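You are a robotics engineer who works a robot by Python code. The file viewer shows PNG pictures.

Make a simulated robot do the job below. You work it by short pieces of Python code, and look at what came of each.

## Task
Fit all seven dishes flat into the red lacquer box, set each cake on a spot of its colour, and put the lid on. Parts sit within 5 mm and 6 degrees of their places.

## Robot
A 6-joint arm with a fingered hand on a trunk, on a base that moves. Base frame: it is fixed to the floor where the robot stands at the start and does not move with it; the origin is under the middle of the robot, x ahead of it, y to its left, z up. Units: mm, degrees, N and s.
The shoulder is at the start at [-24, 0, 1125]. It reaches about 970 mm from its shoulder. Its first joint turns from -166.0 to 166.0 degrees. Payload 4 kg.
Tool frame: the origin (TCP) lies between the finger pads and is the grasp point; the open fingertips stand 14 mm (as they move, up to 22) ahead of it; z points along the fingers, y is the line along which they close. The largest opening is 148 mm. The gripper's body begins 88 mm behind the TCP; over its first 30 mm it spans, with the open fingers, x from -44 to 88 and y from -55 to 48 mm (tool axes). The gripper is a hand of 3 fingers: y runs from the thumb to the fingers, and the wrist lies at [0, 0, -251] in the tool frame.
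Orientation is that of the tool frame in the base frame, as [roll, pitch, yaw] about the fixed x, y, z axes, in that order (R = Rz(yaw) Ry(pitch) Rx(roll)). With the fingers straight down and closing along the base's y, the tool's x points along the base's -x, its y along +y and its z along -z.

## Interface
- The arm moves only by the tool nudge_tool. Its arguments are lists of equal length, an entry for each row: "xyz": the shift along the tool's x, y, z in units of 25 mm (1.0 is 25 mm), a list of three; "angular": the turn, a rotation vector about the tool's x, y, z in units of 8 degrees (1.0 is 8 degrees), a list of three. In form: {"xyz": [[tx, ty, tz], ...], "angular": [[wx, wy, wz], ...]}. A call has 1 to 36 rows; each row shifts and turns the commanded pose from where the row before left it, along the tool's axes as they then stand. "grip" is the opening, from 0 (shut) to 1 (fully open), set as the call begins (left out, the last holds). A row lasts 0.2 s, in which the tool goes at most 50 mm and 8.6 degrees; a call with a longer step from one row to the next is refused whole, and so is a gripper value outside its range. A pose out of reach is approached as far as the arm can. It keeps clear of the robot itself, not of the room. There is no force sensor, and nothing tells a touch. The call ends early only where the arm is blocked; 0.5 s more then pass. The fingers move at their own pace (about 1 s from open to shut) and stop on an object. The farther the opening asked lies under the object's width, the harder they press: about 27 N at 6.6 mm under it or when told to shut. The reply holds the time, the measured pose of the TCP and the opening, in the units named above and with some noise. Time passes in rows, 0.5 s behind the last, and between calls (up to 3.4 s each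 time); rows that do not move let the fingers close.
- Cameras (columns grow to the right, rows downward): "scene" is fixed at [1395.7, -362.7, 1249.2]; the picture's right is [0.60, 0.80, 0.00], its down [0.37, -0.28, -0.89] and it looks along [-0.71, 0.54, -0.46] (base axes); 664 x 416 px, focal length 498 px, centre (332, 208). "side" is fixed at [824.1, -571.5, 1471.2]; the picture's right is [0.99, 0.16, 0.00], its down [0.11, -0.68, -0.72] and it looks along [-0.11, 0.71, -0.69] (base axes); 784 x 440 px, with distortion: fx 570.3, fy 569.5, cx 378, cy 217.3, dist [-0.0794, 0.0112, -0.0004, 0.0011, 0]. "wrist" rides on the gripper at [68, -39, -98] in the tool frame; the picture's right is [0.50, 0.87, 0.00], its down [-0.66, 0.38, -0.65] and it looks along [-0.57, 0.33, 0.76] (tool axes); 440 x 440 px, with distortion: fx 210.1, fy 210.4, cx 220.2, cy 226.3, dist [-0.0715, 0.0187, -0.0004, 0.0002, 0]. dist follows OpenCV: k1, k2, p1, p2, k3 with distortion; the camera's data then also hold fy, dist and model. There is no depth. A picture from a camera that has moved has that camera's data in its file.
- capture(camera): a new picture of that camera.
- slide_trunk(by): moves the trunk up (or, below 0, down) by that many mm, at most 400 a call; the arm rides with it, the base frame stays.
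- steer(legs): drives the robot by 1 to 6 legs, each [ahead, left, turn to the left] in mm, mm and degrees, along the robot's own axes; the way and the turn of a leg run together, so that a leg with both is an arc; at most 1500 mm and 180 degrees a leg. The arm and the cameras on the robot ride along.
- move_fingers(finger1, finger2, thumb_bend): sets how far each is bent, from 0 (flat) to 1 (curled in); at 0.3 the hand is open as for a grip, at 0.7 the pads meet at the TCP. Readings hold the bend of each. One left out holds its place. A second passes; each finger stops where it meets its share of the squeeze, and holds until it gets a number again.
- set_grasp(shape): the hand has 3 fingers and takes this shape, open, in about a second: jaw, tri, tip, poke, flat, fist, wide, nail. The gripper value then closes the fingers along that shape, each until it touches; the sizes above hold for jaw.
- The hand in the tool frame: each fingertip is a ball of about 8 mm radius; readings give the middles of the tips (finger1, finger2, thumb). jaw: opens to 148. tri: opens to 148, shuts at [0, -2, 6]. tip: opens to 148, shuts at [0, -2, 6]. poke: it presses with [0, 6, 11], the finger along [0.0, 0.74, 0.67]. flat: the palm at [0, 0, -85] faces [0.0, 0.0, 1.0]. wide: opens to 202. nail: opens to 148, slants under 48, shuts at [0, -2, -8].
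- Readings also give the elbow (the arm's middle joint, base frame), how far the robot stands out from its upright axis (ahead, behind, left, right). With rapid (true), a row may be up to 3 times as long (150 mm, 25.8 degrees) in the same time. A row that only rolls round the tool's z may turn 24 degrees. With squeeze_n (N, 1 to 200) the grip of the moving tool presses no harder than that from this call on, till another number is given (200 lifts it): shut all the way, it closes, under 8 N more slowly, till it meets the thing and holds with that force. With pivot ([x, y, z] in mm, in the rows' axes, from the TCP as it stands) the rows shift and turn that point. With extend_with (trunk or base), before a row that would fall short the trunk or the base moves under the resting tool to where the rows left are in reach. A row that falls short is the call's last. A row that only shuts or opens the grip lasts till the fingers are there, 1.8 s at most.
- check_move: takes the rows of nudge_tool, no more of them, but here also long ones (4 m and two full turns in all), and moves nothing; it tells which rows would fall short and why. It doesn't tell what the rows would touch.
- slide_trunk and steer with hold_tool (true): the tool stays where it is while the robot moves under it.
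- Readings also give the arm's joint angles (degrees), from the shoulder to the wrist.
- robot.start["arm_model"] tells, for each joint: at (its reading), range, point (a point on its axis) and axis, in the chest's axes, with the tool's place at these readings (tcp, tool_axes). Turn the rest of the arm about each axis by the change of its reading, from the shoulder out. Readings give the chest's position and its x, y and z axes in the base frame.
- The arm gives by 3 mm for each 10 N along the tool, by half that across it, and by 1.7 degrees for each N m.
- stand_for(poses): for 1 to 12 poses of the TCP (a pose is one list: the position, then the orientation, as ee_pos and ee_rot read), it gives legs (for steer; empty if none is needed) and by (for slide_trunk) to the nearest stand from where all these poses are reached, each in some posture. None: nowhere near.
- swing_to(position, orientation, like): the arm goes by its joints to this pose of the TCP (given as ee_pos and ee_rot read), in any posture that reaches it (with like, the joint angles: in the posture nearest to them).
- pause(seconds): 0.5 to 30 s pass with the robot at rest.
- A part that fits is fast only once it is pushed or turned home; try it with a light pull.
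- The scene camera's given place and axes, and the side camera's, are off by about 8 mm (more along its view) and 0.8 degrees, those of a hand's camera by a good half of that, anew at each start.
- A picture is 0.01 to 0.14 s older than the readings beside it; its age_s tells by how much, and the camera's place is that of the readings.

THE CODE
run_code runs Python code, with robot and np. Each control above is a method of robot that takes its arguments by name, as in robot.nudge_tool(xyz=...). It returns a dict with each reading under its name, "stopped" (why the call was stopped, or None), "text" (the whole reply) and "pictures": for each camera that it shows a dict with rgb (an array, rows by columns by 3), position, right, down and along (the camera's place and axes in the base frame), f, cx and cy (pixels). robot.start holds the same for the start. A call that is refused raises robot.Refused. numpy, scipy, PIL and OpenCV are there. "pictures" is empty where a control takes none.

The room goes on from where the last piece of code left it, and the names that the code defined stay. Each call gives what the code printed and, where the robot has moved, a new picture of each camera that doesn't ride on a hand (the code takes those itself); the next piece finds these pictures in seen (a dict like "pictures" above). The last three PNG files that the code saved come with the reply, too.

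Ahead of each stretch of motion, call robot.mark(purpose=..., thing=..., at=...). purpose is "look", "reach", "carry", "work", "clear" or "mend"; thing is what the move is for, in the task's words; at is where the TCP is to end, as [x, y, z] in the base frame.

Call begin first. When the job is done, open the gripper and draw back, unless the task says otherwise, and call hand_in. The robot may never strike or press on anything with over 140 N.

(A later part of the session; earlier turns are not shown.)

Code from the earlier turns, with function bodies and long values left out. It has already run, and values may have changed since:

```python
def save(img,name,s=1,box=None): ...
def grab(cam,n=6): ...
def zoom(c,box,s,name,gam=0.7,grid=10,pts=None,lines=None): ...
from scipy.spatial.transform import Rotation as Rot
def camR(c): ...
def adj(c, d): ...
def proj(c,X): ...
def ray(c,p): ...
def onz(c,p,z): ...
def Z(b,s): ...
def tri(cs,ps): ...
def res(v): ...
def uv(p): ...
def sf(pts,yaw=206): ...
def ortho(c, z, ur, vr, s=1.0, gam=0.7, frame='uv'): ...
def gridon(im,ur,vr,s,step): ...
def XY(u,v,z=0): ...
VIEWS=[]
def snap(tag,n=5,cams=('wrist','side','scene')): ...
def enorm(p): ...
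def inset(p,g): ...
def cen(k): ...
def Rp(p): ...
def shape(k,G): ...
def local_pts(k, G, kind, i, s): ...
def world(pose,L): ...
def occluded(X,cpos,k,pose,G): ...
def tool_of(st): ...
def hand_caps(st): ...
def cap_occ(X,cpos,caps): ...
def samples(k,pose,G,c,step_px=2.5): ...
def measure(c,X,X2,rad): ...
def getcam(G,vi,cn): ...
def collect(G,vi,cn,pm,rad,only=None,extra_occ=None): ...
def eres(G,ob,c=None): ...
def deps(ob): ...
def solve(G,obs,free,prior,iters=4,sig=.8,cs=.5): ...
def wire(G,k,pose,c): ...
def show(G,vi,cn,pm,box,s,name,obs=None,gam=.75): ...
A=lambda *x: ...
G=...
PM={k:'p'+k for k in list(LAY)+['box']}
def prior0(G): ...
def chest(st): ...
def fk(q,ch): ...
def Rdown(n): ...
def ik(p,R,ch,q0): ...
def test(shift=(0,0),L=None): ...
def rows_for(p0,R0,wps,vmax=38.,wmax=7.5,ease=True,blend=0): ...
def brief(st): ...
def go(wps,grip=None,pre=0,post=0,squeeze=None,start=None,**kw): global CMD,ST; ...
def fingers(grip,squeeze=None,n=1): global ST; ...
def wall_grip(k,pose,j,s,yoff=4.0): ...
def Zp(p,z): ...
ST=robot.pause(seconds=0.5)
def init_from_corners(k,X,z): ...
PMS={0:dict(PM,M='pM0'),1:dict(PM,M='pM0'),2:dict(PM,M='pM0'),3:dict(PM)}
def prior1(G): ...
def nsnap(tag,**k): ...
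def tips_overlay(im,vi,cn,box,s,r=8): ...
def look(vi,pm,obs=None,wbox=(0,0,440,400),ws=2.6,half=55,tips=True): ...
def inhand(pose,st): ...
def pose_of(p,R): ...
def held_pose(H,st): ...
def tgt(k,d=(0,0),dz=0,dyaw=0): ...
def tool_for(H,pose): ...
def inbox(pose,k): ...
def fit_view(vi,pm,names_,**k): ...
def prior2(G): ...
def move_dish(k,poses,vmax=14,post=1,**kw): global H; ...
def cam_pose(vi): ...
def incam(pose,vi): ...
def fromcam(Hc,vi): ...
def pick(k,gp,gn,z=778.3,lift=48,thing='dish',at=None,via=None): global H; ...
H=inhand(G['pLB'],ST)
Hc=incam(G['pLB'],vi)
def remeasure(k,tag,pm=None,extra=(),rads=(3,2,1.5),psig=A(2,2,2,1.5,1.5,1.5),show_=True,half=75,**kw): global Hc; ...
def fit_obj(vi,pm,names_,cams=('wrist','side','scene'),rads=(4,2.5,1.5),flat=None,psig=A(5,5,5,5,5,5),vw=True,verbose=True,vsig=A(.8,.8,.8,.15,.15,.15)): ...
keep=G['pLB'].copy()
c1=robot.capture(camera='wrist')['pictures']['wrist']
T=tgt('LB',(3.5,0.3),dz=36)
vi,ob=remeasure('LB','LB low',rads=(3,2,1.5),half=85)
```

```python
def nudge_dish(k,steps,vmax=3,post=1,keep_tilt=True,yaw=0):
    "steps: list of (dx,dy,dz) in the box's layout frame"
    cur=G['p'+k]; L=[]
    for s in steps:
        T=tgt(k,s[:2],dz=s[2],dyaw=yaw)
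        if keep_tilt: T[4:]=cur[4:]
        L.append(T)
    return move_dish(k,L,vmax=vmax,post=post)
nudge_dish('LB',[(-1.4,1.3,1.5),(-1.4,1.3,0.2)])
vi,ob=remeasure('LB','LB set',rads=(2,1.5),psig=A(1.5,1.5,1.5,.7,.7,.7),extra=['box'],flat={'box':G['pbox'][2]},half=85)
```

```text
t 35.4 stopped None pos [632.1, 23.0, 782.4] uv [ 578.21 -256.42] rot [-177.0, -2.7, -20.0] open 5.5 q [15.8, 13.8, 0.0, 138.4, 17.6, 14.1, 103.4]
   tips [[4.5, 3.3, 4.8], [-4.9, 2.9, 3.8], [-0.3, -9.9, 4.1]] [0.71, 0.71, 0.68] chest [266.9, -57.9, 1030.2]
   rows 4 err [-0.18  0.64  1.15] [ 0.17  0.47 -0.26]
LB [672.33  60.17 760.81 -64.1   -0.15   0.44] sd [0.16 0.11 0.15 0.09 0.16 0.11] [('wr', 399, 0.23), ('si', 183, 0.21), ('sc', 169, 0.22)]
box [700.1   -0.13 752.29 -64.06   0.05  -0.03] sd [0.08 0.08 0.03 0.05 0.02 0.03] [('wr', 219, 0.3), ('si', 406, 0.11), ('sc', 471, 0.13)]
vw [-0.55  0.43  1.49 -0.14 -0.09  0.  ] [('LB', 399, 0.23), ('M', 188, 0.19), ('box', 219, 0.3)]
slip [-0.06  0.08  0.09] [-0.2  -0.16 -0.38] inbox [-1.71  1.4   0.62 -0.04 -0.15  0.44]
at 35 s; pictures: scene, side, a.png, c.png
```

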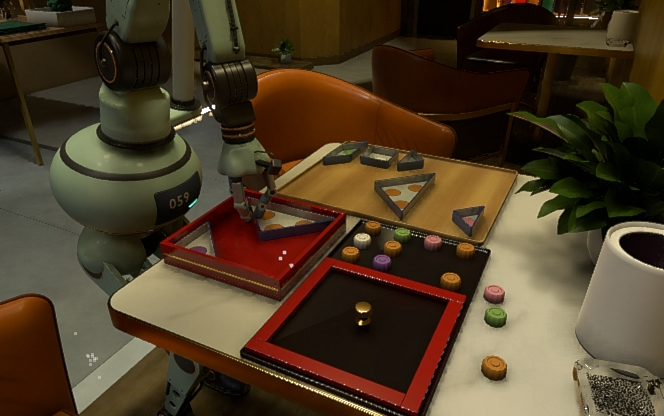

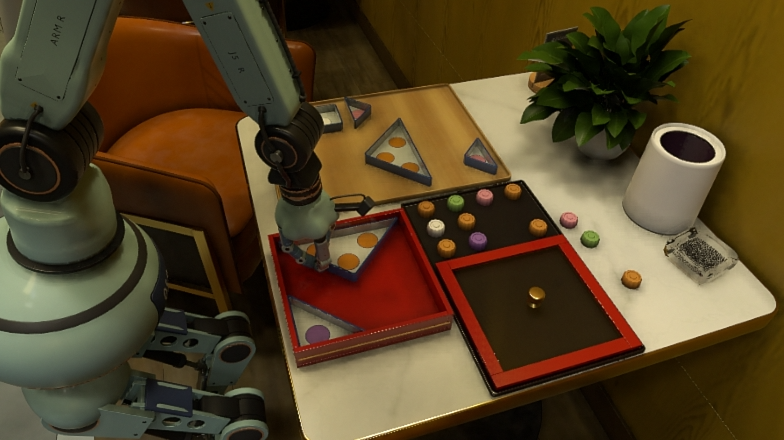

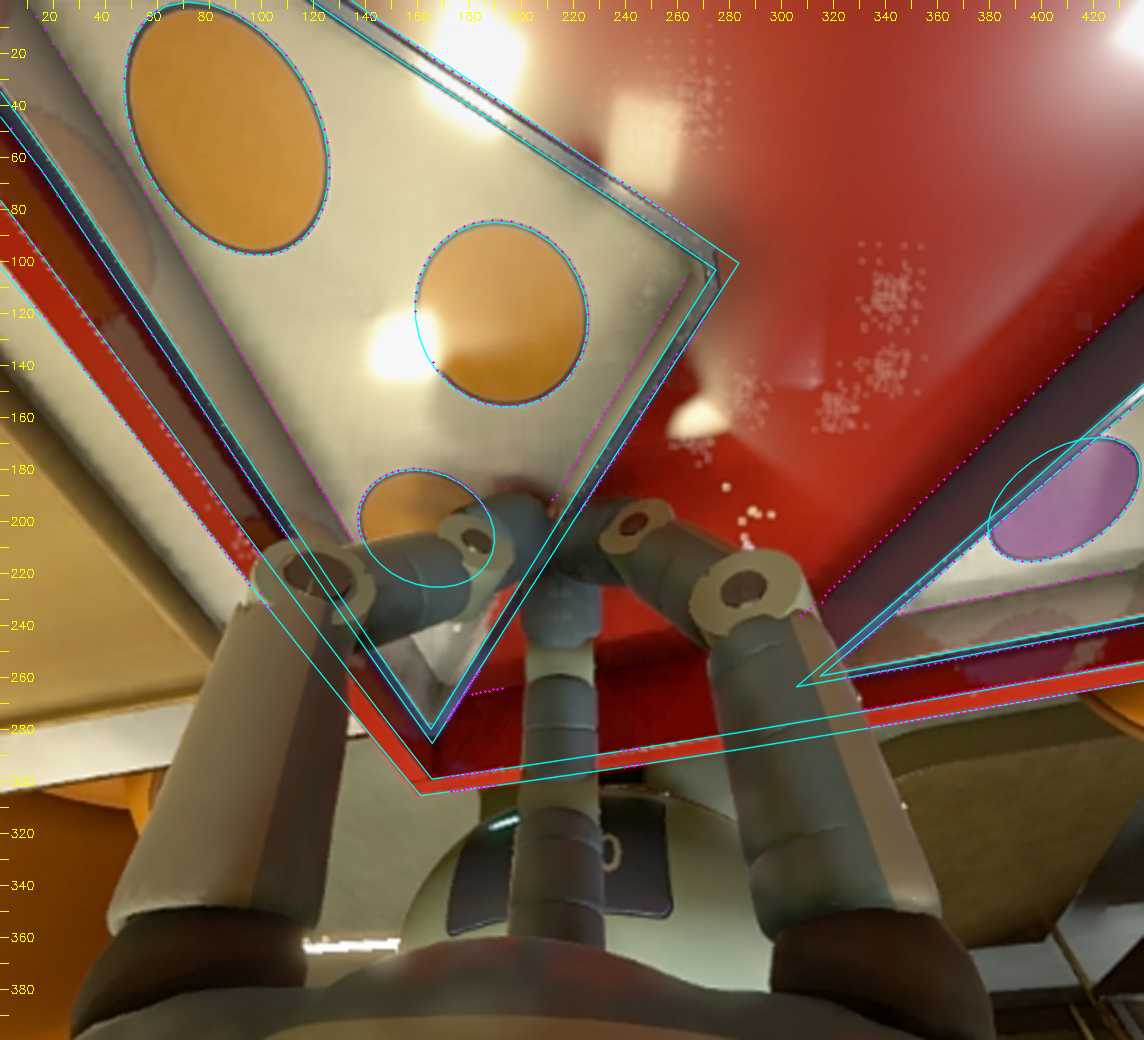

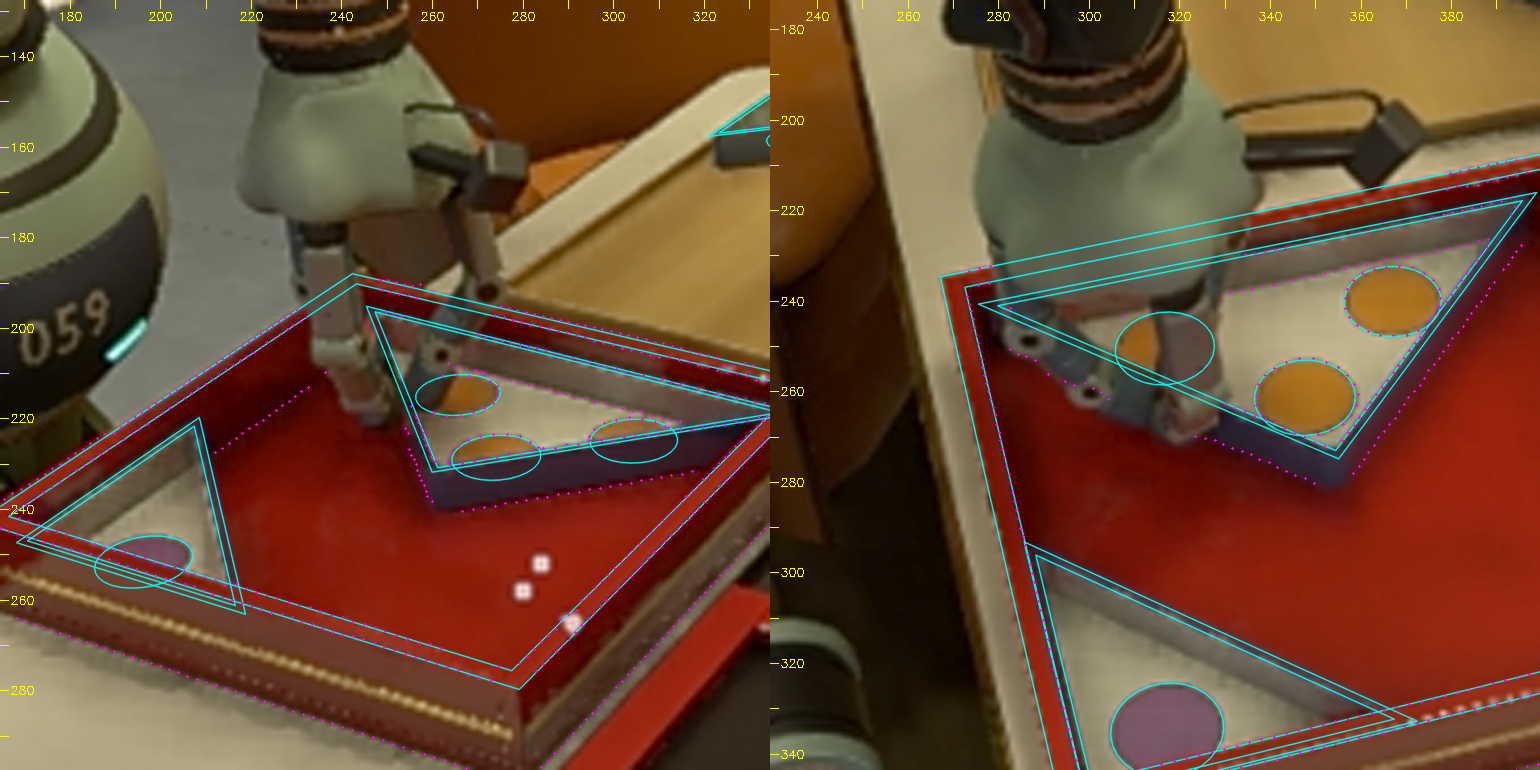

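```python
def release_and_go(k,thing,gp,gn,nthing,op=0.25,zh=806,op2=None):
    p,R=tool_of(ST)
    robot.mark(purpose='clear',thing=thing,at=Zp(p,822).tolist())
    fingers(op)
    p,R=tool_of(ST); R1=Rdown(gn); rv=Rot.from_matrix(R.T@R1).as_rotvec(); Ri=lambda s:R@Rot.from_rotvec(rv*s).as_matrix()
    robot.mark(purpose='reach',thing=nthing,at=Zp(gp,778).tolist())
    go([(Zp(p,812),R,20),(Zp(p+(gp-p)*.08,826),Ri(.06),25),(Zp(gp+(p-gp)*.1,822),Ri(.92)),(Zp(gp,zh),R1,22)],start=(p,R),post=2,grip=op2)
    G['p'+k][2]=G['pbox'][2]+G['bf'][0]; G['p'+k][4:]=0
def hover_fit(k,placed,tag,rads=(3,1.5)):
    vi=nsnap(tag); zb=G['pbox'][2]+G['bf'][0]
    ob=fit_obj(vi,PM,[k,'box']+placed,rads=rads,flat=dict({k:G['zt'][0],'box':G['pbox'][2]},**{q:zb for q in placed}),psig=A(3,3,3,3,1,1))
    for q in placed: print(q,'inbox',inbox(G['p'+q],q))
    look(vi,PM,ob,half=60,tips=False); 
    PMS[vi]={}
    for q in PM: G['p%s_%d'%(q,vi)]=G[PM[q]].copy()
    return vi,ob
G['pbox'][4:]=0
gp,gn=wall_grip('LA',G['pLA'],1,54,yoff=3.2); print(uv(gp),gn)
release_and_go('LB','large triangle dish',gp,gn,'second large triangle dish')
vi,ob=hover_fit('LA',['M','LB'],'LA hover')
```

```text
[763.22 -46.51] -136.5797332317184
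t 36.5 stopped None pos [632.2, 23.0, 782.5] uv [ 578.3  -256.47] rot [-176.8, -2.7, -20.0] open 37.2 q [15.9, 13.8, 0.0, 138.5, 18.3, 14.0, 102.7]
   tips [[21.6, 12.9, 6.0], [-23.3, 13.3, 6.5], [0.5, -26.1, 6.1]] [0.6, 0.6, 0.6] chest [266.8, -57.9, 1030.2]
t 39.4 stopped None pos [706.9, 292.0, 806.1] uv [763.36 -47.44] rot [179.8, -0.3, -20.6] open 37.1 q [-14.0, 29.8, 0.0, 97.2, -4.3, 42.6, 153.4]
   tips [[23.2, 13.2, 5.3], [-23.3, 13.3, 6.5], [0.5, -26.1, 6.1]] [0.6, 0.6, 0.6] chest [266.8, -58.0, 1030.2]
   rows 14 err [ 0.53 -0.77  0.1 ] [-0.29 -0.21 -0.02]
LA [714.12 339.78 758.18 -65.59   0.01  -0.01] sd [0.12 0.16 0.03 0.05 0.03 0.03] [('wr', 418, 0.17), ('si', 141, 0.1), ('sc', 186, 0.15)]
box [700.01  -0.39 752.29 -64.08  -0.01  -0.01] sd [0.08 0.09 0.03 0.04 0.02 0.02] [('wr', 195, 0.15), ('si', 491, 0.1), ('sc', 504, 0.11)]
M [ 663.2  -104.95  760.19  -63.98   -0.      0.  ] sd [0.24 0.19 0.03 0.22 0.03 0.03] [('si', 113, 0.13), ('sc', 76, 0.19)]
LB [672.42  59.75 760.2  -64.5   -0.     0.01] sd [0.16 0.14 0.03 0.15 0.03 0.03] [('wr', 28, 0.85), ('si', 261, 0.2), ('sc', 178, 0.19)]
vw [ 0.36  0.42  1.38 -0.03 -0.23  0.04] [('LB', 28, 0.85), ('LA', 418, 0.17), ('SA', 91, 0.2), ('Q', 14, 0.55), ('P', 33, 0.24), ('box', 195, 0.15)]
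M inbox [-0.11 -0.76  0.    0.1  -0.    0.  ]
LB inbox [-1.49  1.47  0.01 -0.42 -0.    0.01]
at 39 s; pictures: scene, side, a.png, c.png
```

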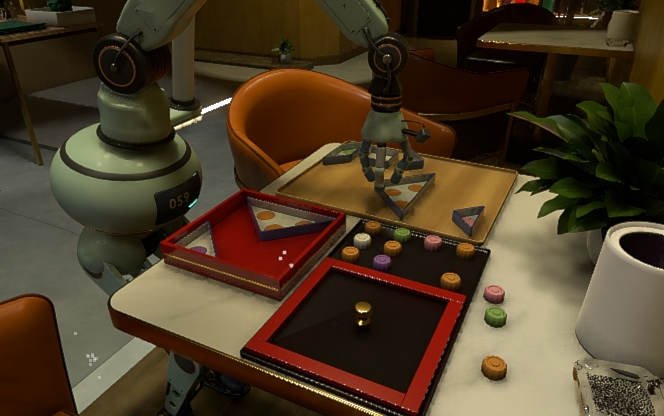

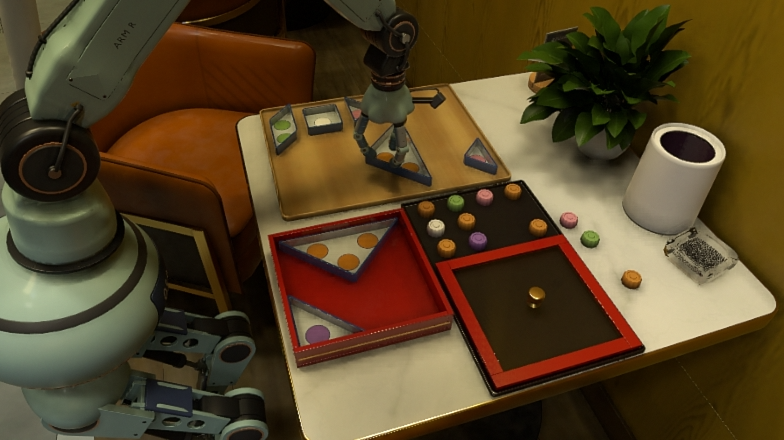

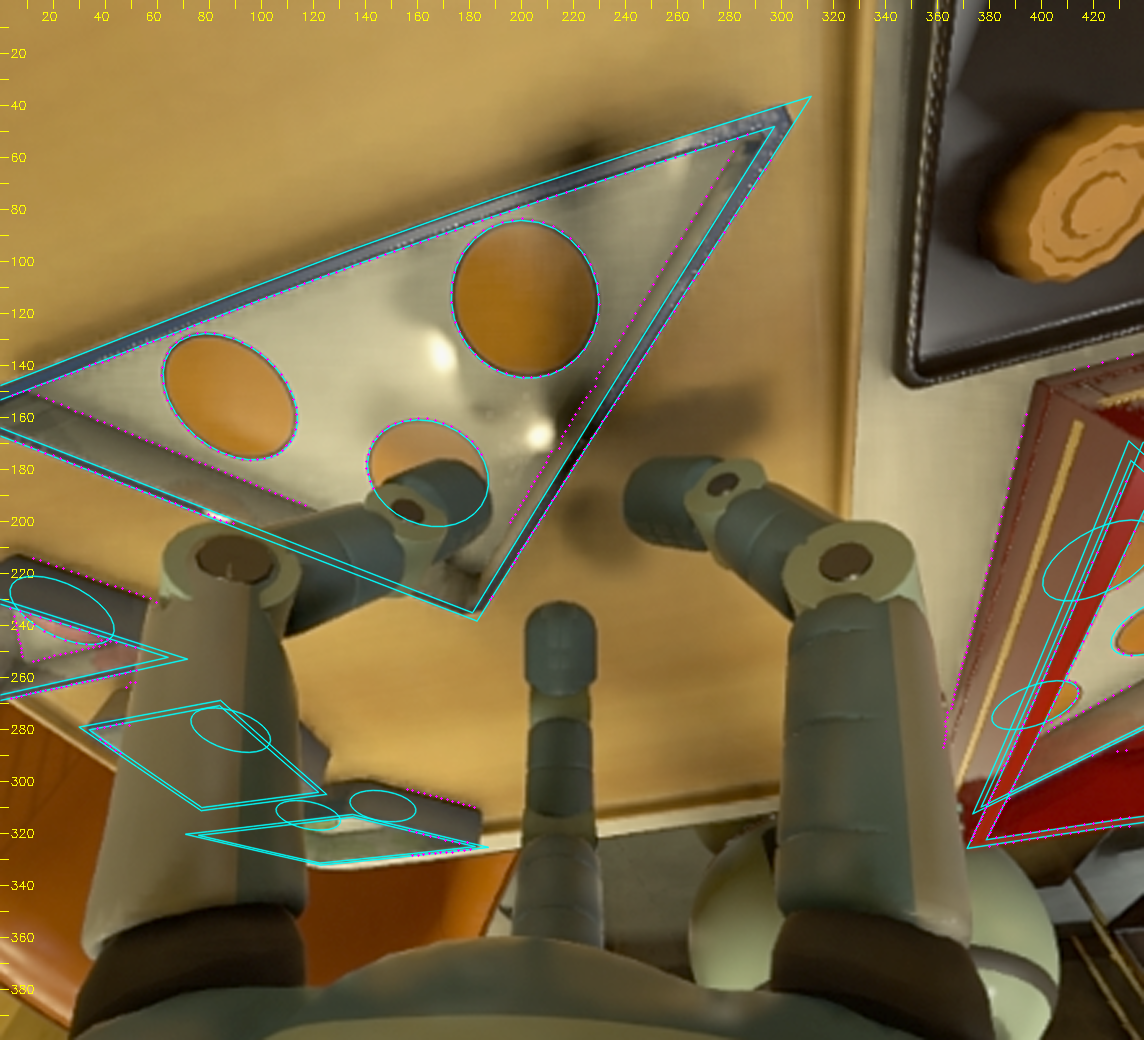

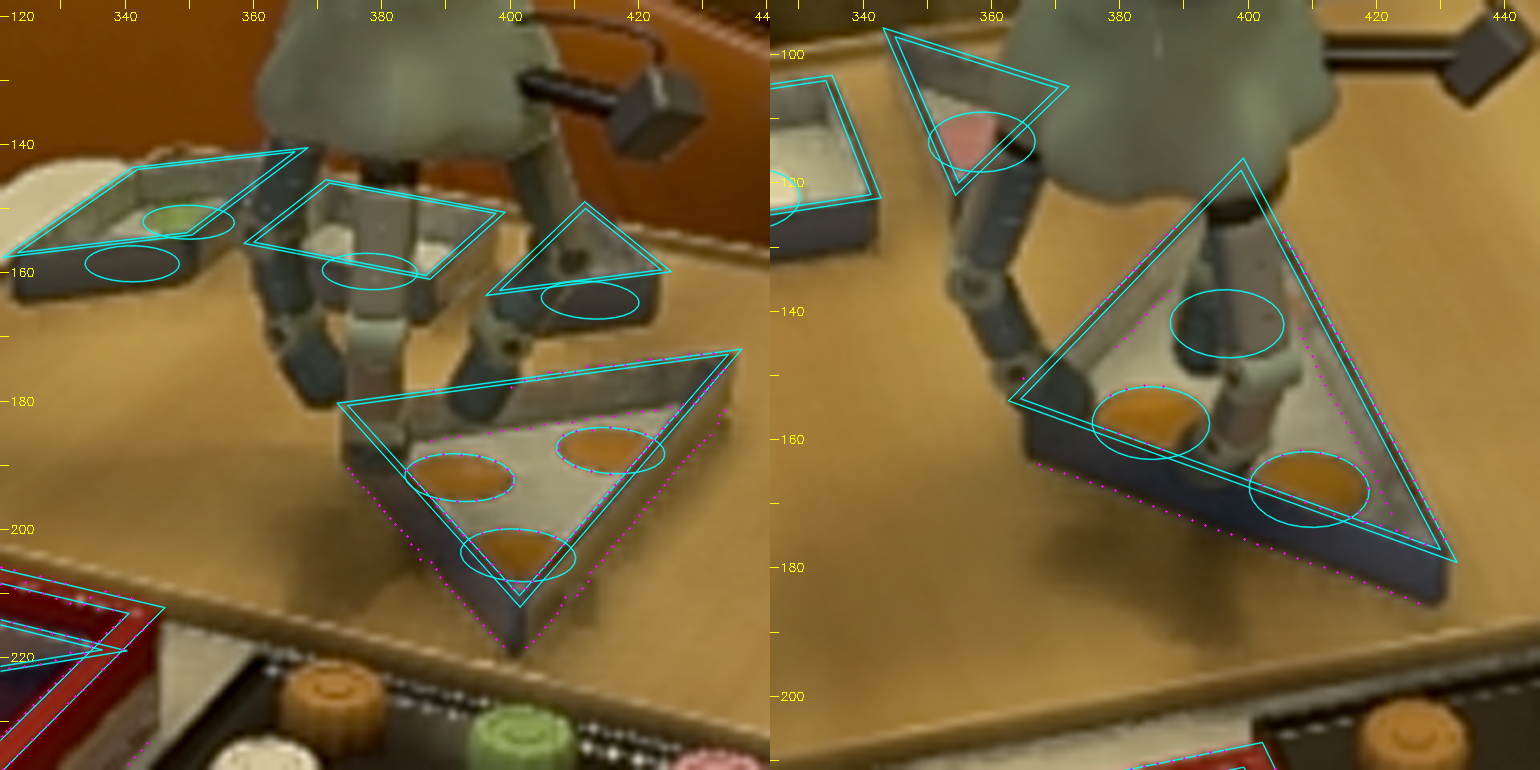

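```python
def pick(k,gp,gn,z=778.0,lift=48,thing='dish',at=None,vi=None):
    global H,Hc
    go([(Zp(gp,z),Rdown(gn))],vmax=12,start=tool_of(ST))
    fingers(0.0,n=3)
    v=nsnap(k+' grip',n=3); fit_obj(v,PM,[k],rads=(5,3,1.5),psig=A(3,3,1,3,1.5,1.5)); Hc=incam(G['p'+k],v)
    robot.mark(purpose='carry',thing=thing,at=at)
    p,R=tool_of(ST)
    go([(p+[0,0,lift],R)],vmax=16,start=(p,R),post=1)
gp,gn=wall_grip('LA',G['pLA'],1,54,yoff=3.2)
pick('LA',gp,gn,thing='second large triangle dish',at=XY(665,-350,780).tolist())
vi,ob=remeasure('LA','LA lifted',rads=(6,4,2.5,1.5),psig=A(3,3,3,3,3,3))
```

```text
t 40.5 stopped None pos [704.8, 294.6, 777.1] uv [762.61 -44.18] rot [180.0, 0.2, -20.7] open 37.1 q [-13.8, 32.8, 0.0, 97.3, -3.7, 39.6, 152.8]
   tips [[23.2, 13.2, 5.3], [-23.3, 13.3, 6.5], [0.5, -26.1, 6.1]] [0.6, 0.6, 0.6] chest [266.8, -57.8, 1030.2]
   rows 4 err [-1.45  1.72 -0.9 ] [ 0.07  0.19 -0.11]
t 42.7 stopped None pos [704.9, 294.7, 776.9] uv [762.75 -44.13] rot [180.0, 0.2, -20.7] open 3.7 q [-13.8, 32.8, 0.0, 97.3, -3.7, 39.6, 152.9]
   tips [[5.3, 4.1, 4.4], [-5.0, 4.4, 5.4], [0.1, -9.3, 5.4]] [0.71, 0.71, 0.68] chest [266.9, -57.8, 1030.2]
LA [714.54 340.04 758.6  -65.53  -0.01   0.22] sd [0.16 0.19 0.13 0.06 0.1  0.13] [('wr', 418, 0.1), ('si', 119, 0.09), ('sc', 161, 0.17)]
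vw [ 0.04  1.49  0.63  0.1  -0.07 -0.08] [('LA', 418, 0.1), ('SA', 55, 0.34), ('Q', 49, 0.18), ('P', 9, 0.87), ('box', 157, 0.18)]
t 44.2 stopped None pos [704.0, 293.5, 824.8] uv [761.41 -44.82] rot [-179.8, 0.1, -20.7] open 3.8 q [-14.0, 27.9, 0.0, 97.1, -3.5, 44.5, 152.7]
   tips [[5.3, 4.1, 4.4], [-5.0, 4.4, 5.4], [0.1, -9.3, 5.4]] [0.71, 0.71, 0.68] chest [266.9, -57.8, 1030.2]
   rows 5 err [-0.9 -1.2 -0.1] [ 0.15 -0.16 -0.  ]
LA [714.66 338.87 803.64 -65.9   -2.05   1.06] sd [0.12 0.17 0.11 0.05 0.09 0.13] [('wr', 422, 0.11), ('si', 131, 0.11), ('sc', 169, 0.23)]
vw [ 0.14  0.94  1.23 -0.06 -0.08 -0.01] [('LB', 73, 0.56), ('LA', 422, 0.11), ('SA', 100, 0.12), ('Q', 57, 0.28), ('P', 22, 0.27), ('box', 213, 0.16)]
slip [ 0.58 -1.13  1.42] [-1.25  1.28  1.56] inbox [-298.72   96.82   43.45   -1.82   -2.05    1.06]
at 44 s; pictures: scene, side, a.png, c.png
```

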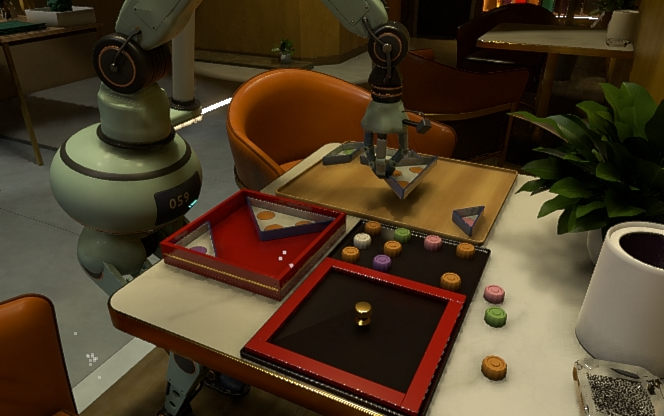

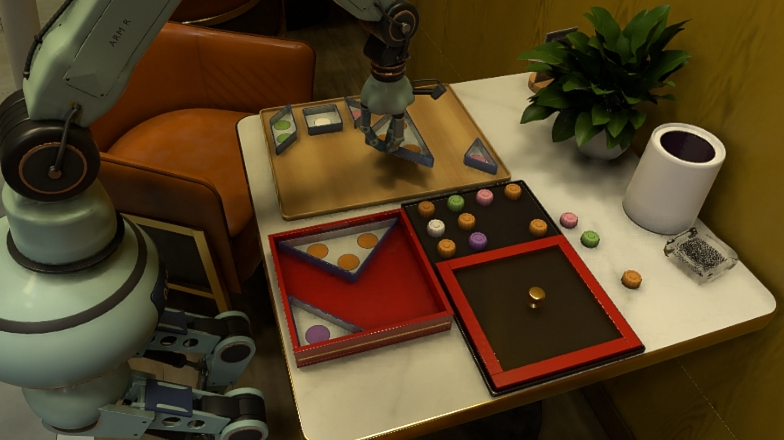

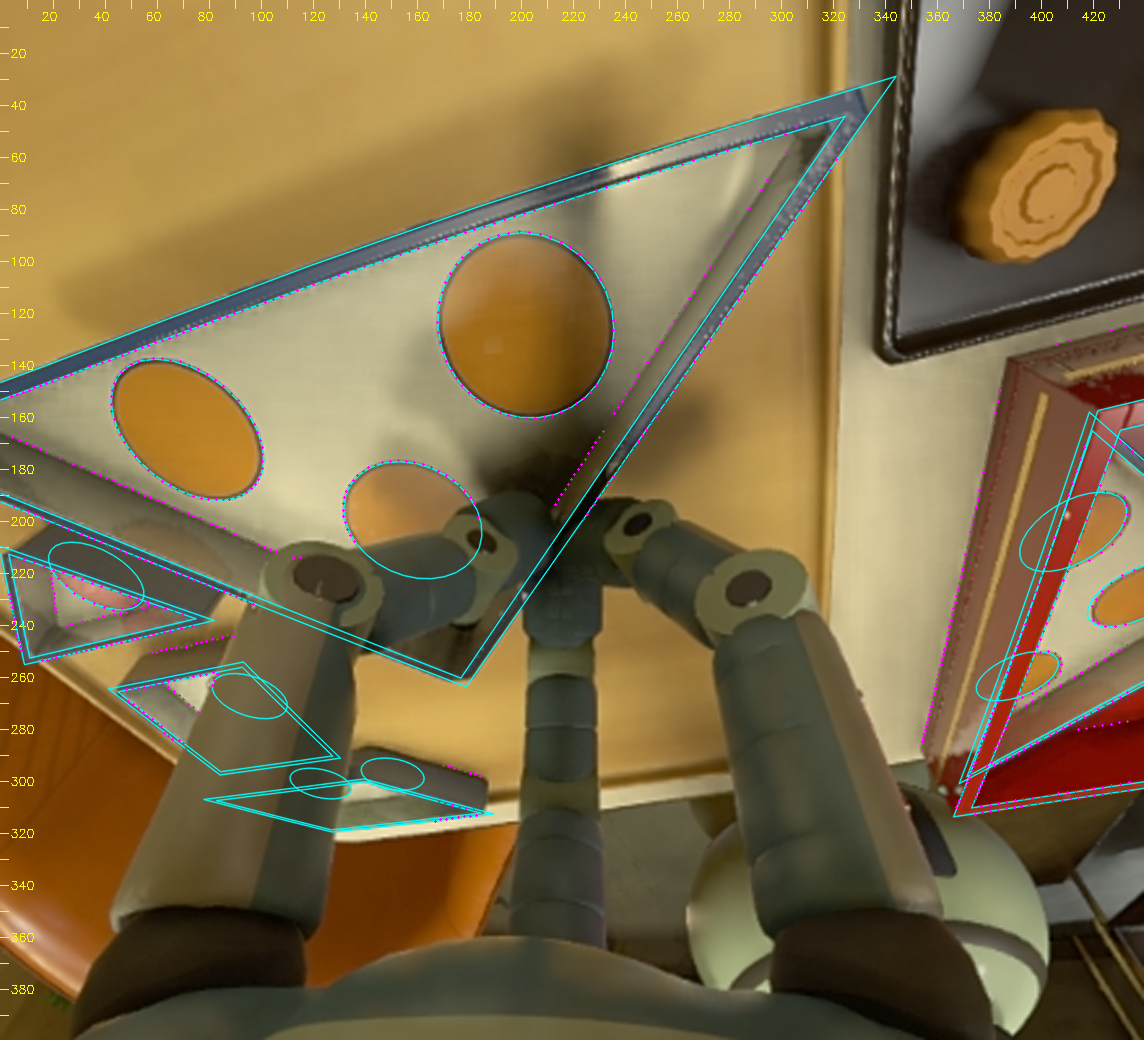

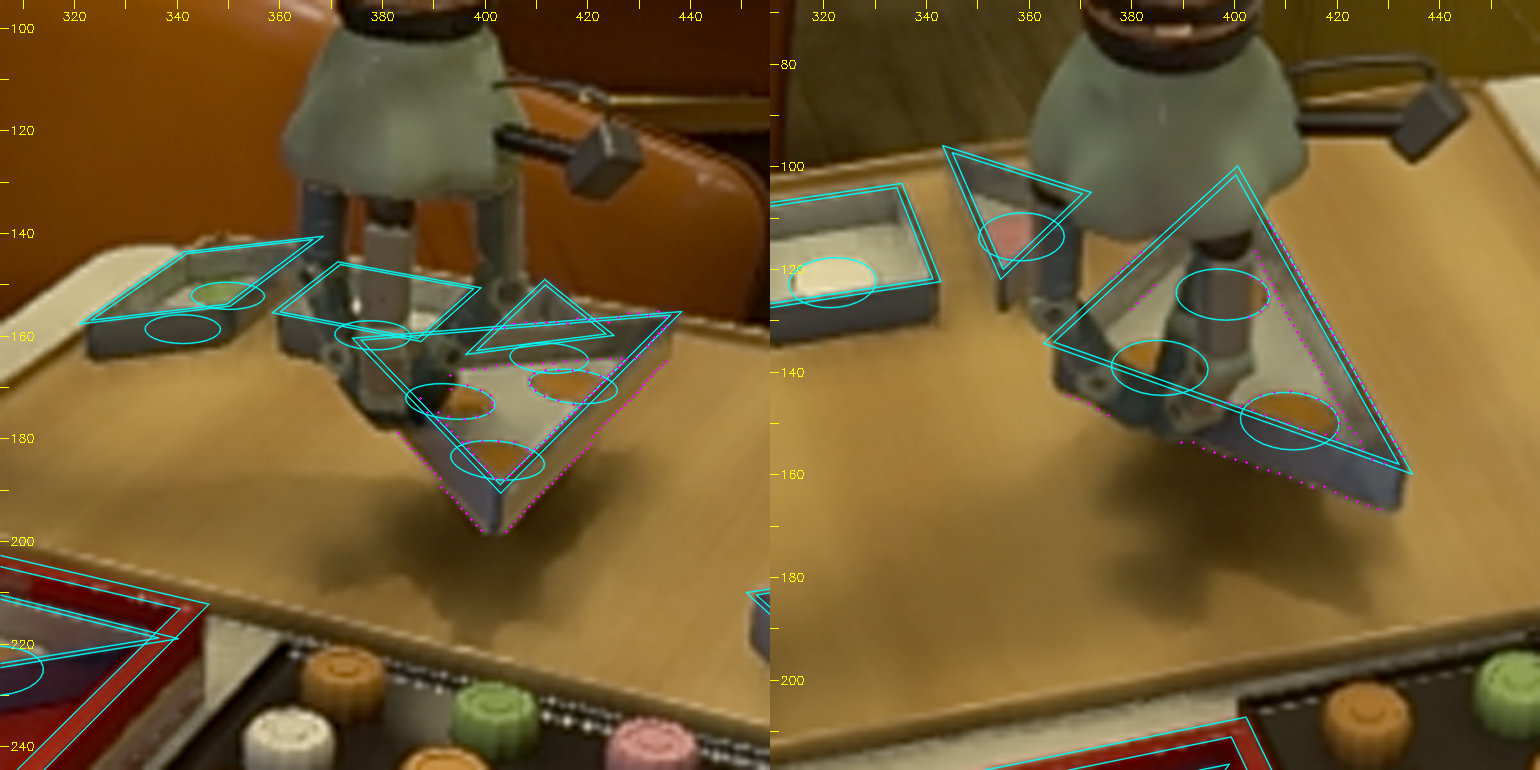

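```python
T=tgt('LA',(1.2,-3),dz=41); T[4:]=(1.0,-.5); cur=G['pLA']
mid=A(*(cur[:2]*.85+T[:2]*.15),812,cur[3]*.85+T[3]*.15,.3,-.15); mid2=A(*(cur[:2]*.1+T[:2]*.9),810,cur[3]*.1+T[3]*.9,1,-.5)
move_dish('LA',[mid,mid2,T],vmax=30,wmax=6,post=2)
vi,ob=remeasure('LA','LA over box',rads=(5,3,2,1.5),half=85,psig=A(3,3,3,2,2,2))
```

```text
t 47.0 stopped None pos [748.8, -21.9, 821.1] uv [ 663.42 -347.94] rot [-176.4, -0.3, -18.6] open 3.8 q [25.7, 19.8, 0.0, 115.2, 14.1, 34.5, 97.6]
   tips [[5.3, 4.1, 4.4], [-5.0, 4.4, 5.4], [0.1, -9.3, 5.4]] [0.71, 0.71, 0.68] chest [266.9, -57.8, 1030.2]
   rows 14 err [ 2.53 -0.64  1.49] [0.   0.01 0.28]
LA [757.5   24.43 802.33 -64.13   0.4   -0.27] sd [0.09 0.09 0.1  0.05 0.1  0.12] [('wr', 422, 0.12), ('si', 109, 0.18), ('sc', 222, 0.11)]
vw [-0.65  0.1   0.59  0.01 -0.04  0.07] [('LB', 16, 1.38), ('LA', 422, 0.12), ('M', 26, 0.86), ('box', 323, 0.2)]
slip [ 0.17 -0.44  0.4 ] [-0.37  0.08  0.4 ] inbox [ 2.81 -2.11 42.14 -0.05  0.4  -0.27]
at 47 s; pictures: scene, side, a.png, c.png
```

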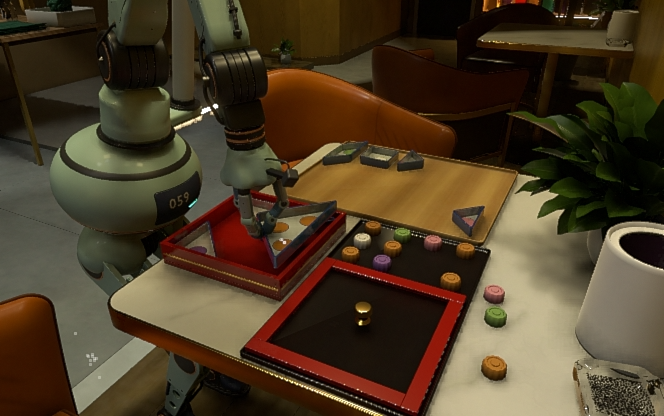

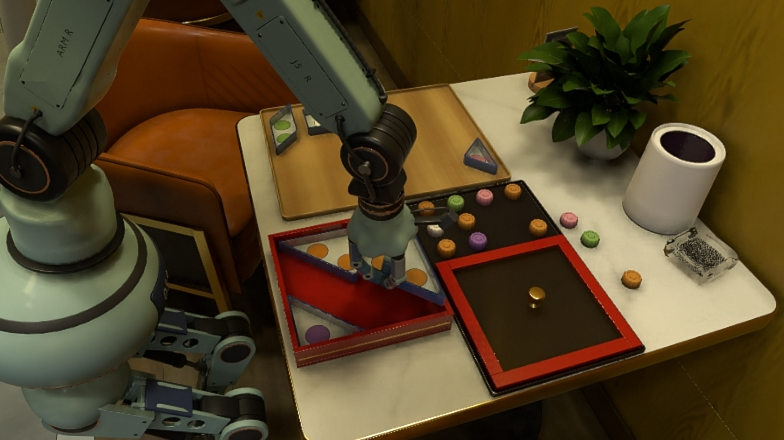

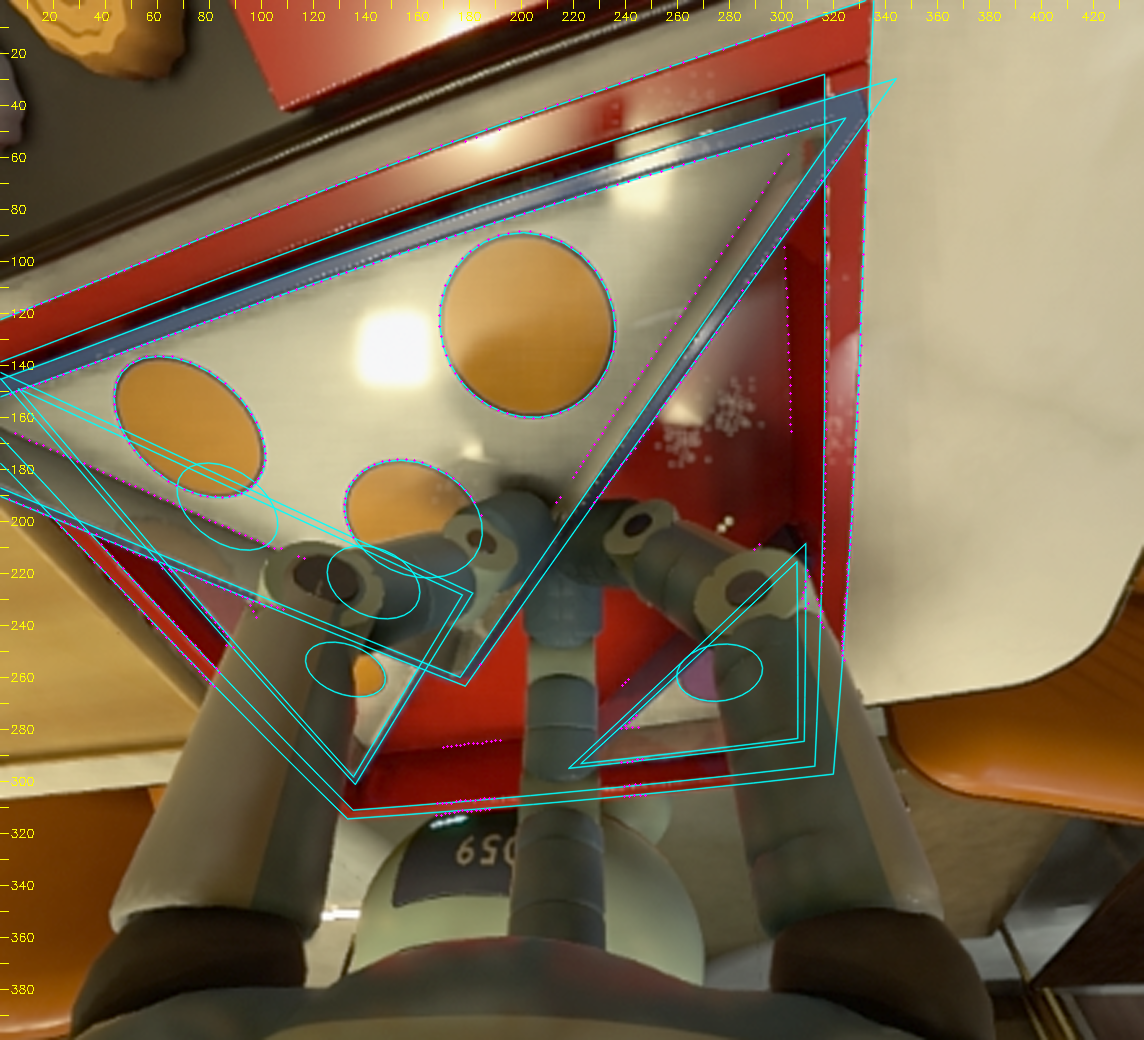

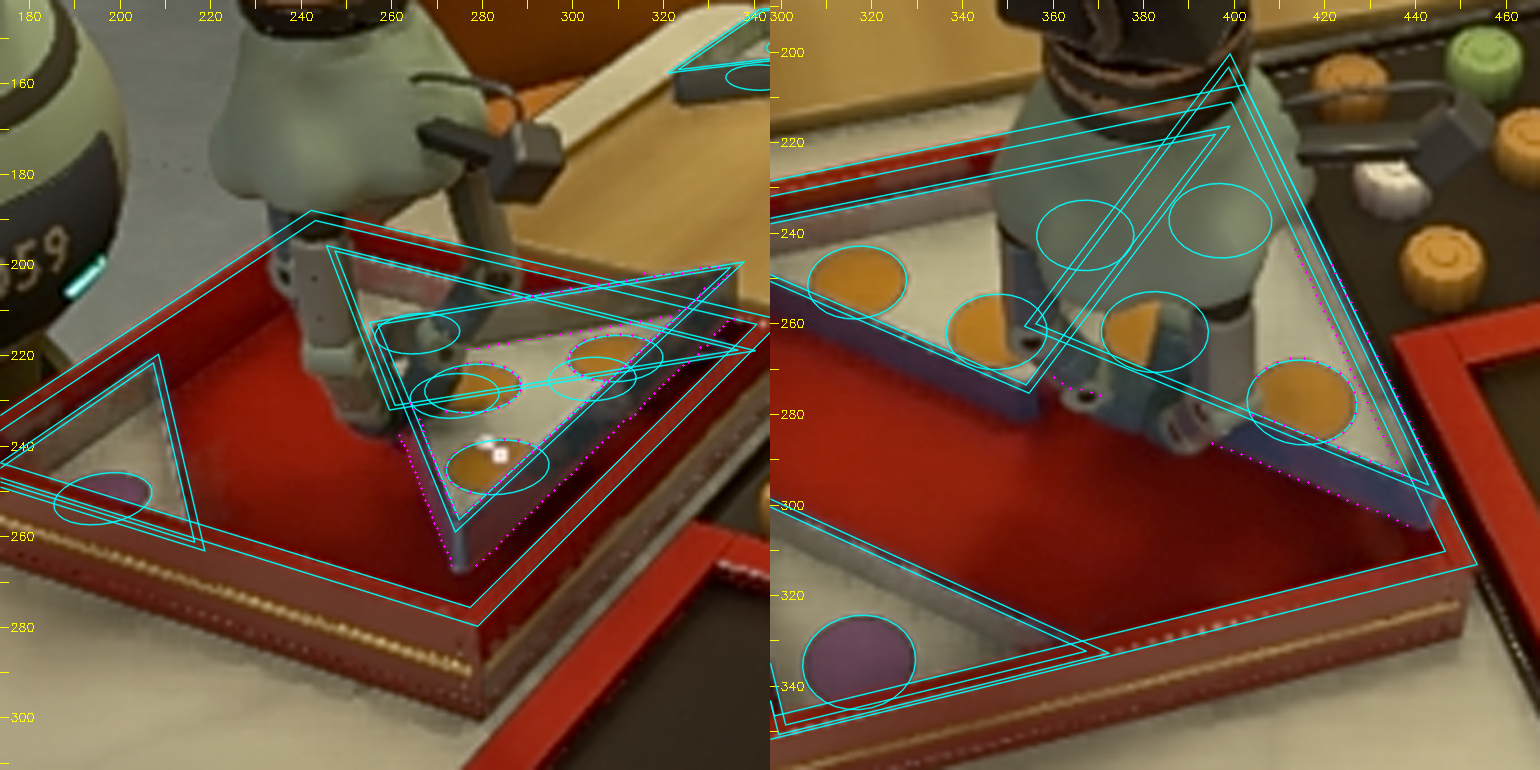

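```python
def gaps(k,placed,pose=None):
    "least distance of dish k's cut outline to the box walls and to each placed dish"
    def outl(q,pose):
        o=shape(q,G)[0]; pts=[]
        for j in range(len(o)):
            a=o[j-1]-o[j];b=o[(j+1)%len(o)]-o[j];a/=np.linalg.norm(a);b/=np.linalg.norm(b); c=4.0 if a@b>.5 else 1.5
            pts+=[o[j]+a*c,o[j]+b*c]
        P_=world(A(*pose[:4],0,0),np.c_[np.array(pts),np.zeros(len(pts))]); b=G['pbox']
        return ((P_-b[:3])@Rp(A(*b[:4],0,0)))[:,:2]
    a=outl(k,G['p'+k] if pose is None else pose); bi=G['bi'][0]
    out={'+x':bi-a[:,0].max(),'-x':bi+a[:,0].min(),'+y':bi-a[:,1].max(),'-y':bi+a[:,1].min()}
    for q in placed:
        b=outl(q,G['p'+q]); out[q]=max(((b@n).min()-(a@n).max()) for n in np.vstack([enorm(a),-enorm(b)]))
    return {n:round(float(v),1) for n,v in out.items() if v<12}
print(gaps('LA',['M','LB']))
nudge_dish('LA',[(2.0,-1.7,37),(2.0,-1.5,24.5)],vmax=7)
vi,ob=remeasure('LA','LA mid',rads=(3,2,1.5),half=85,show_=False); print(gaps('LA',['M','LB']))
```

```text
{'+x': 2.3, '-x': 8.0, '+y': 3.2, 'LB': 1.5}
t 48.1 stopped None pos [749.1, -20.2, 804.1] uv [ 664.43 -346.54] rot [-176.5, -0.6, -18.7] open 3.8 q [25.1, 21.8, 0.0, 115.5, 14.6, 32.1, 97.4]
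   tips [[5.3, 4.1, 4.4], [-5.0, 4.4, 5.4], [0.1, -9.3, 5.4]] [0.71, 0.71, 0.68] chest [267.0, -57.9, 1030.2]
   rows 5 err [0.06 0.71 0.64] [-0.19 -0.25 -0.15]
LA [757.8   27.52 785.25 -64.     0.35  -0.36] sd [0.08 0.09 0.1  0.05 0.1  0.13] [('wr', 423, 0.11), ('si', 107, 0.2), ('sc', 171, 0.2)]
vw [-0.9   0.91  0.89  0.02  0.15 -0.04] [('LB', 35, 1.43), ('LA', 423, 0.11), ('M', 21, 0.72), ('box', 357, 0.28)]
slip [ 0.03 -0.08  0.07] [-0.07 -0.1   0.02] inbox [ 0.16 -0.49 25.06  0.08  0.35 -0.36]
{'+x': 5.1, '-x': 5.3, '+y': 1.5, 'LB': 0.5}
at 48 s; pictures: scene, side
```

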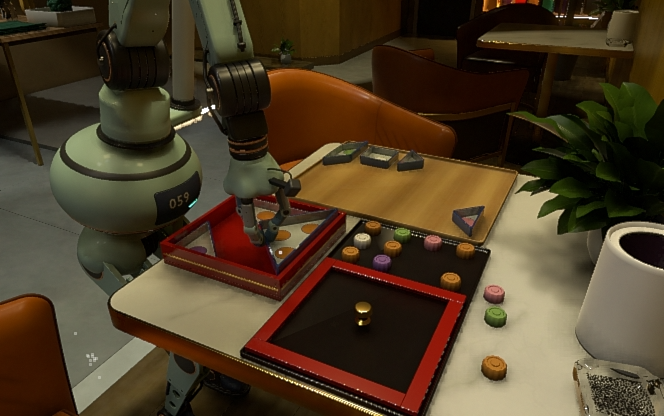

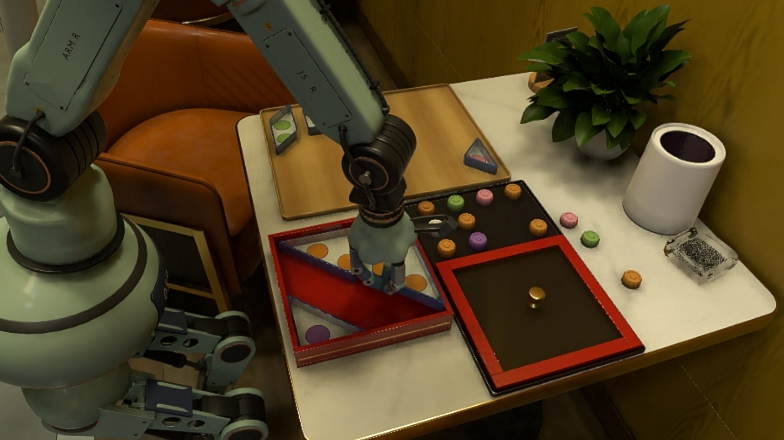

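```python
nudge_dish('LA',[(2.7,-0.6,23.5),(2.7,-0.6,16),(1.5,-0.3,3)],vmax=5)
vi,ob=remeasure('LA','LA low',rads=(3,2,1.5),half=85,extra=['LB'],flat={'LB':G['pLB'][2]}); print(gaps('LA',['M','LB']))
```

```text
t 49.7 stopped None pos [749.3, -20.4, 780.2] uv [ 664.52 -346.81] rot [-176.5, -0.5, -18.7] open 3.8 q [25.1, 24.7, 0.0, 115.6, 16.0, 29.2, 95.9]
   tips [[5.3, 4.1, 4.4], [-5.0, 4.4, 5.4], [0.1, -9.3, 5.4]] [0.71, 0.71, 0.68] chest [266.9, -57.9, 1030.2]
   rows 7 err [-0.49  0.91 -1.84] [0.03 0.09 0.08]
LA [758.04  25.62 762.06 -63.95   0.34  -0.26] sd [0.08 0.08 0.11 0.05 0.11 0.14] [('wr', 419, 0.12), ('si', 88, 0.19), ('sc', 109, 0.26)]
LB [672.05  60.09 760.2  -64.17  -0.    -0.01] sd [0.2  0.15 0.03 0.19 0.03 0.03] [('wr', 80, 0.12), ('si', 114, 0.17), ('sc', 36, 0.2)]
vw [-0.39  0.6  -0.02  0.09  0.21 -0.01] [('LB', 80, 0.12), ('LA', 419, 0.12), ('M', 23, 0.88), ('box', 339, 0.42)]
slip [-0.04  0.07  0.02] [-0.06  0.09 -0.03] inbox [ 1.97 -1.1   1.87  0.12  0.34 -0.26]
LB inbox [-1.96  1.29  0.01 -0.1  -0.   -0.01]
{'+x': 3.3, '-x': 7.0, '+y': 2.0, 'LB': 2.3}
at 50 s; pictures: scene, side, a.png, c.png
```

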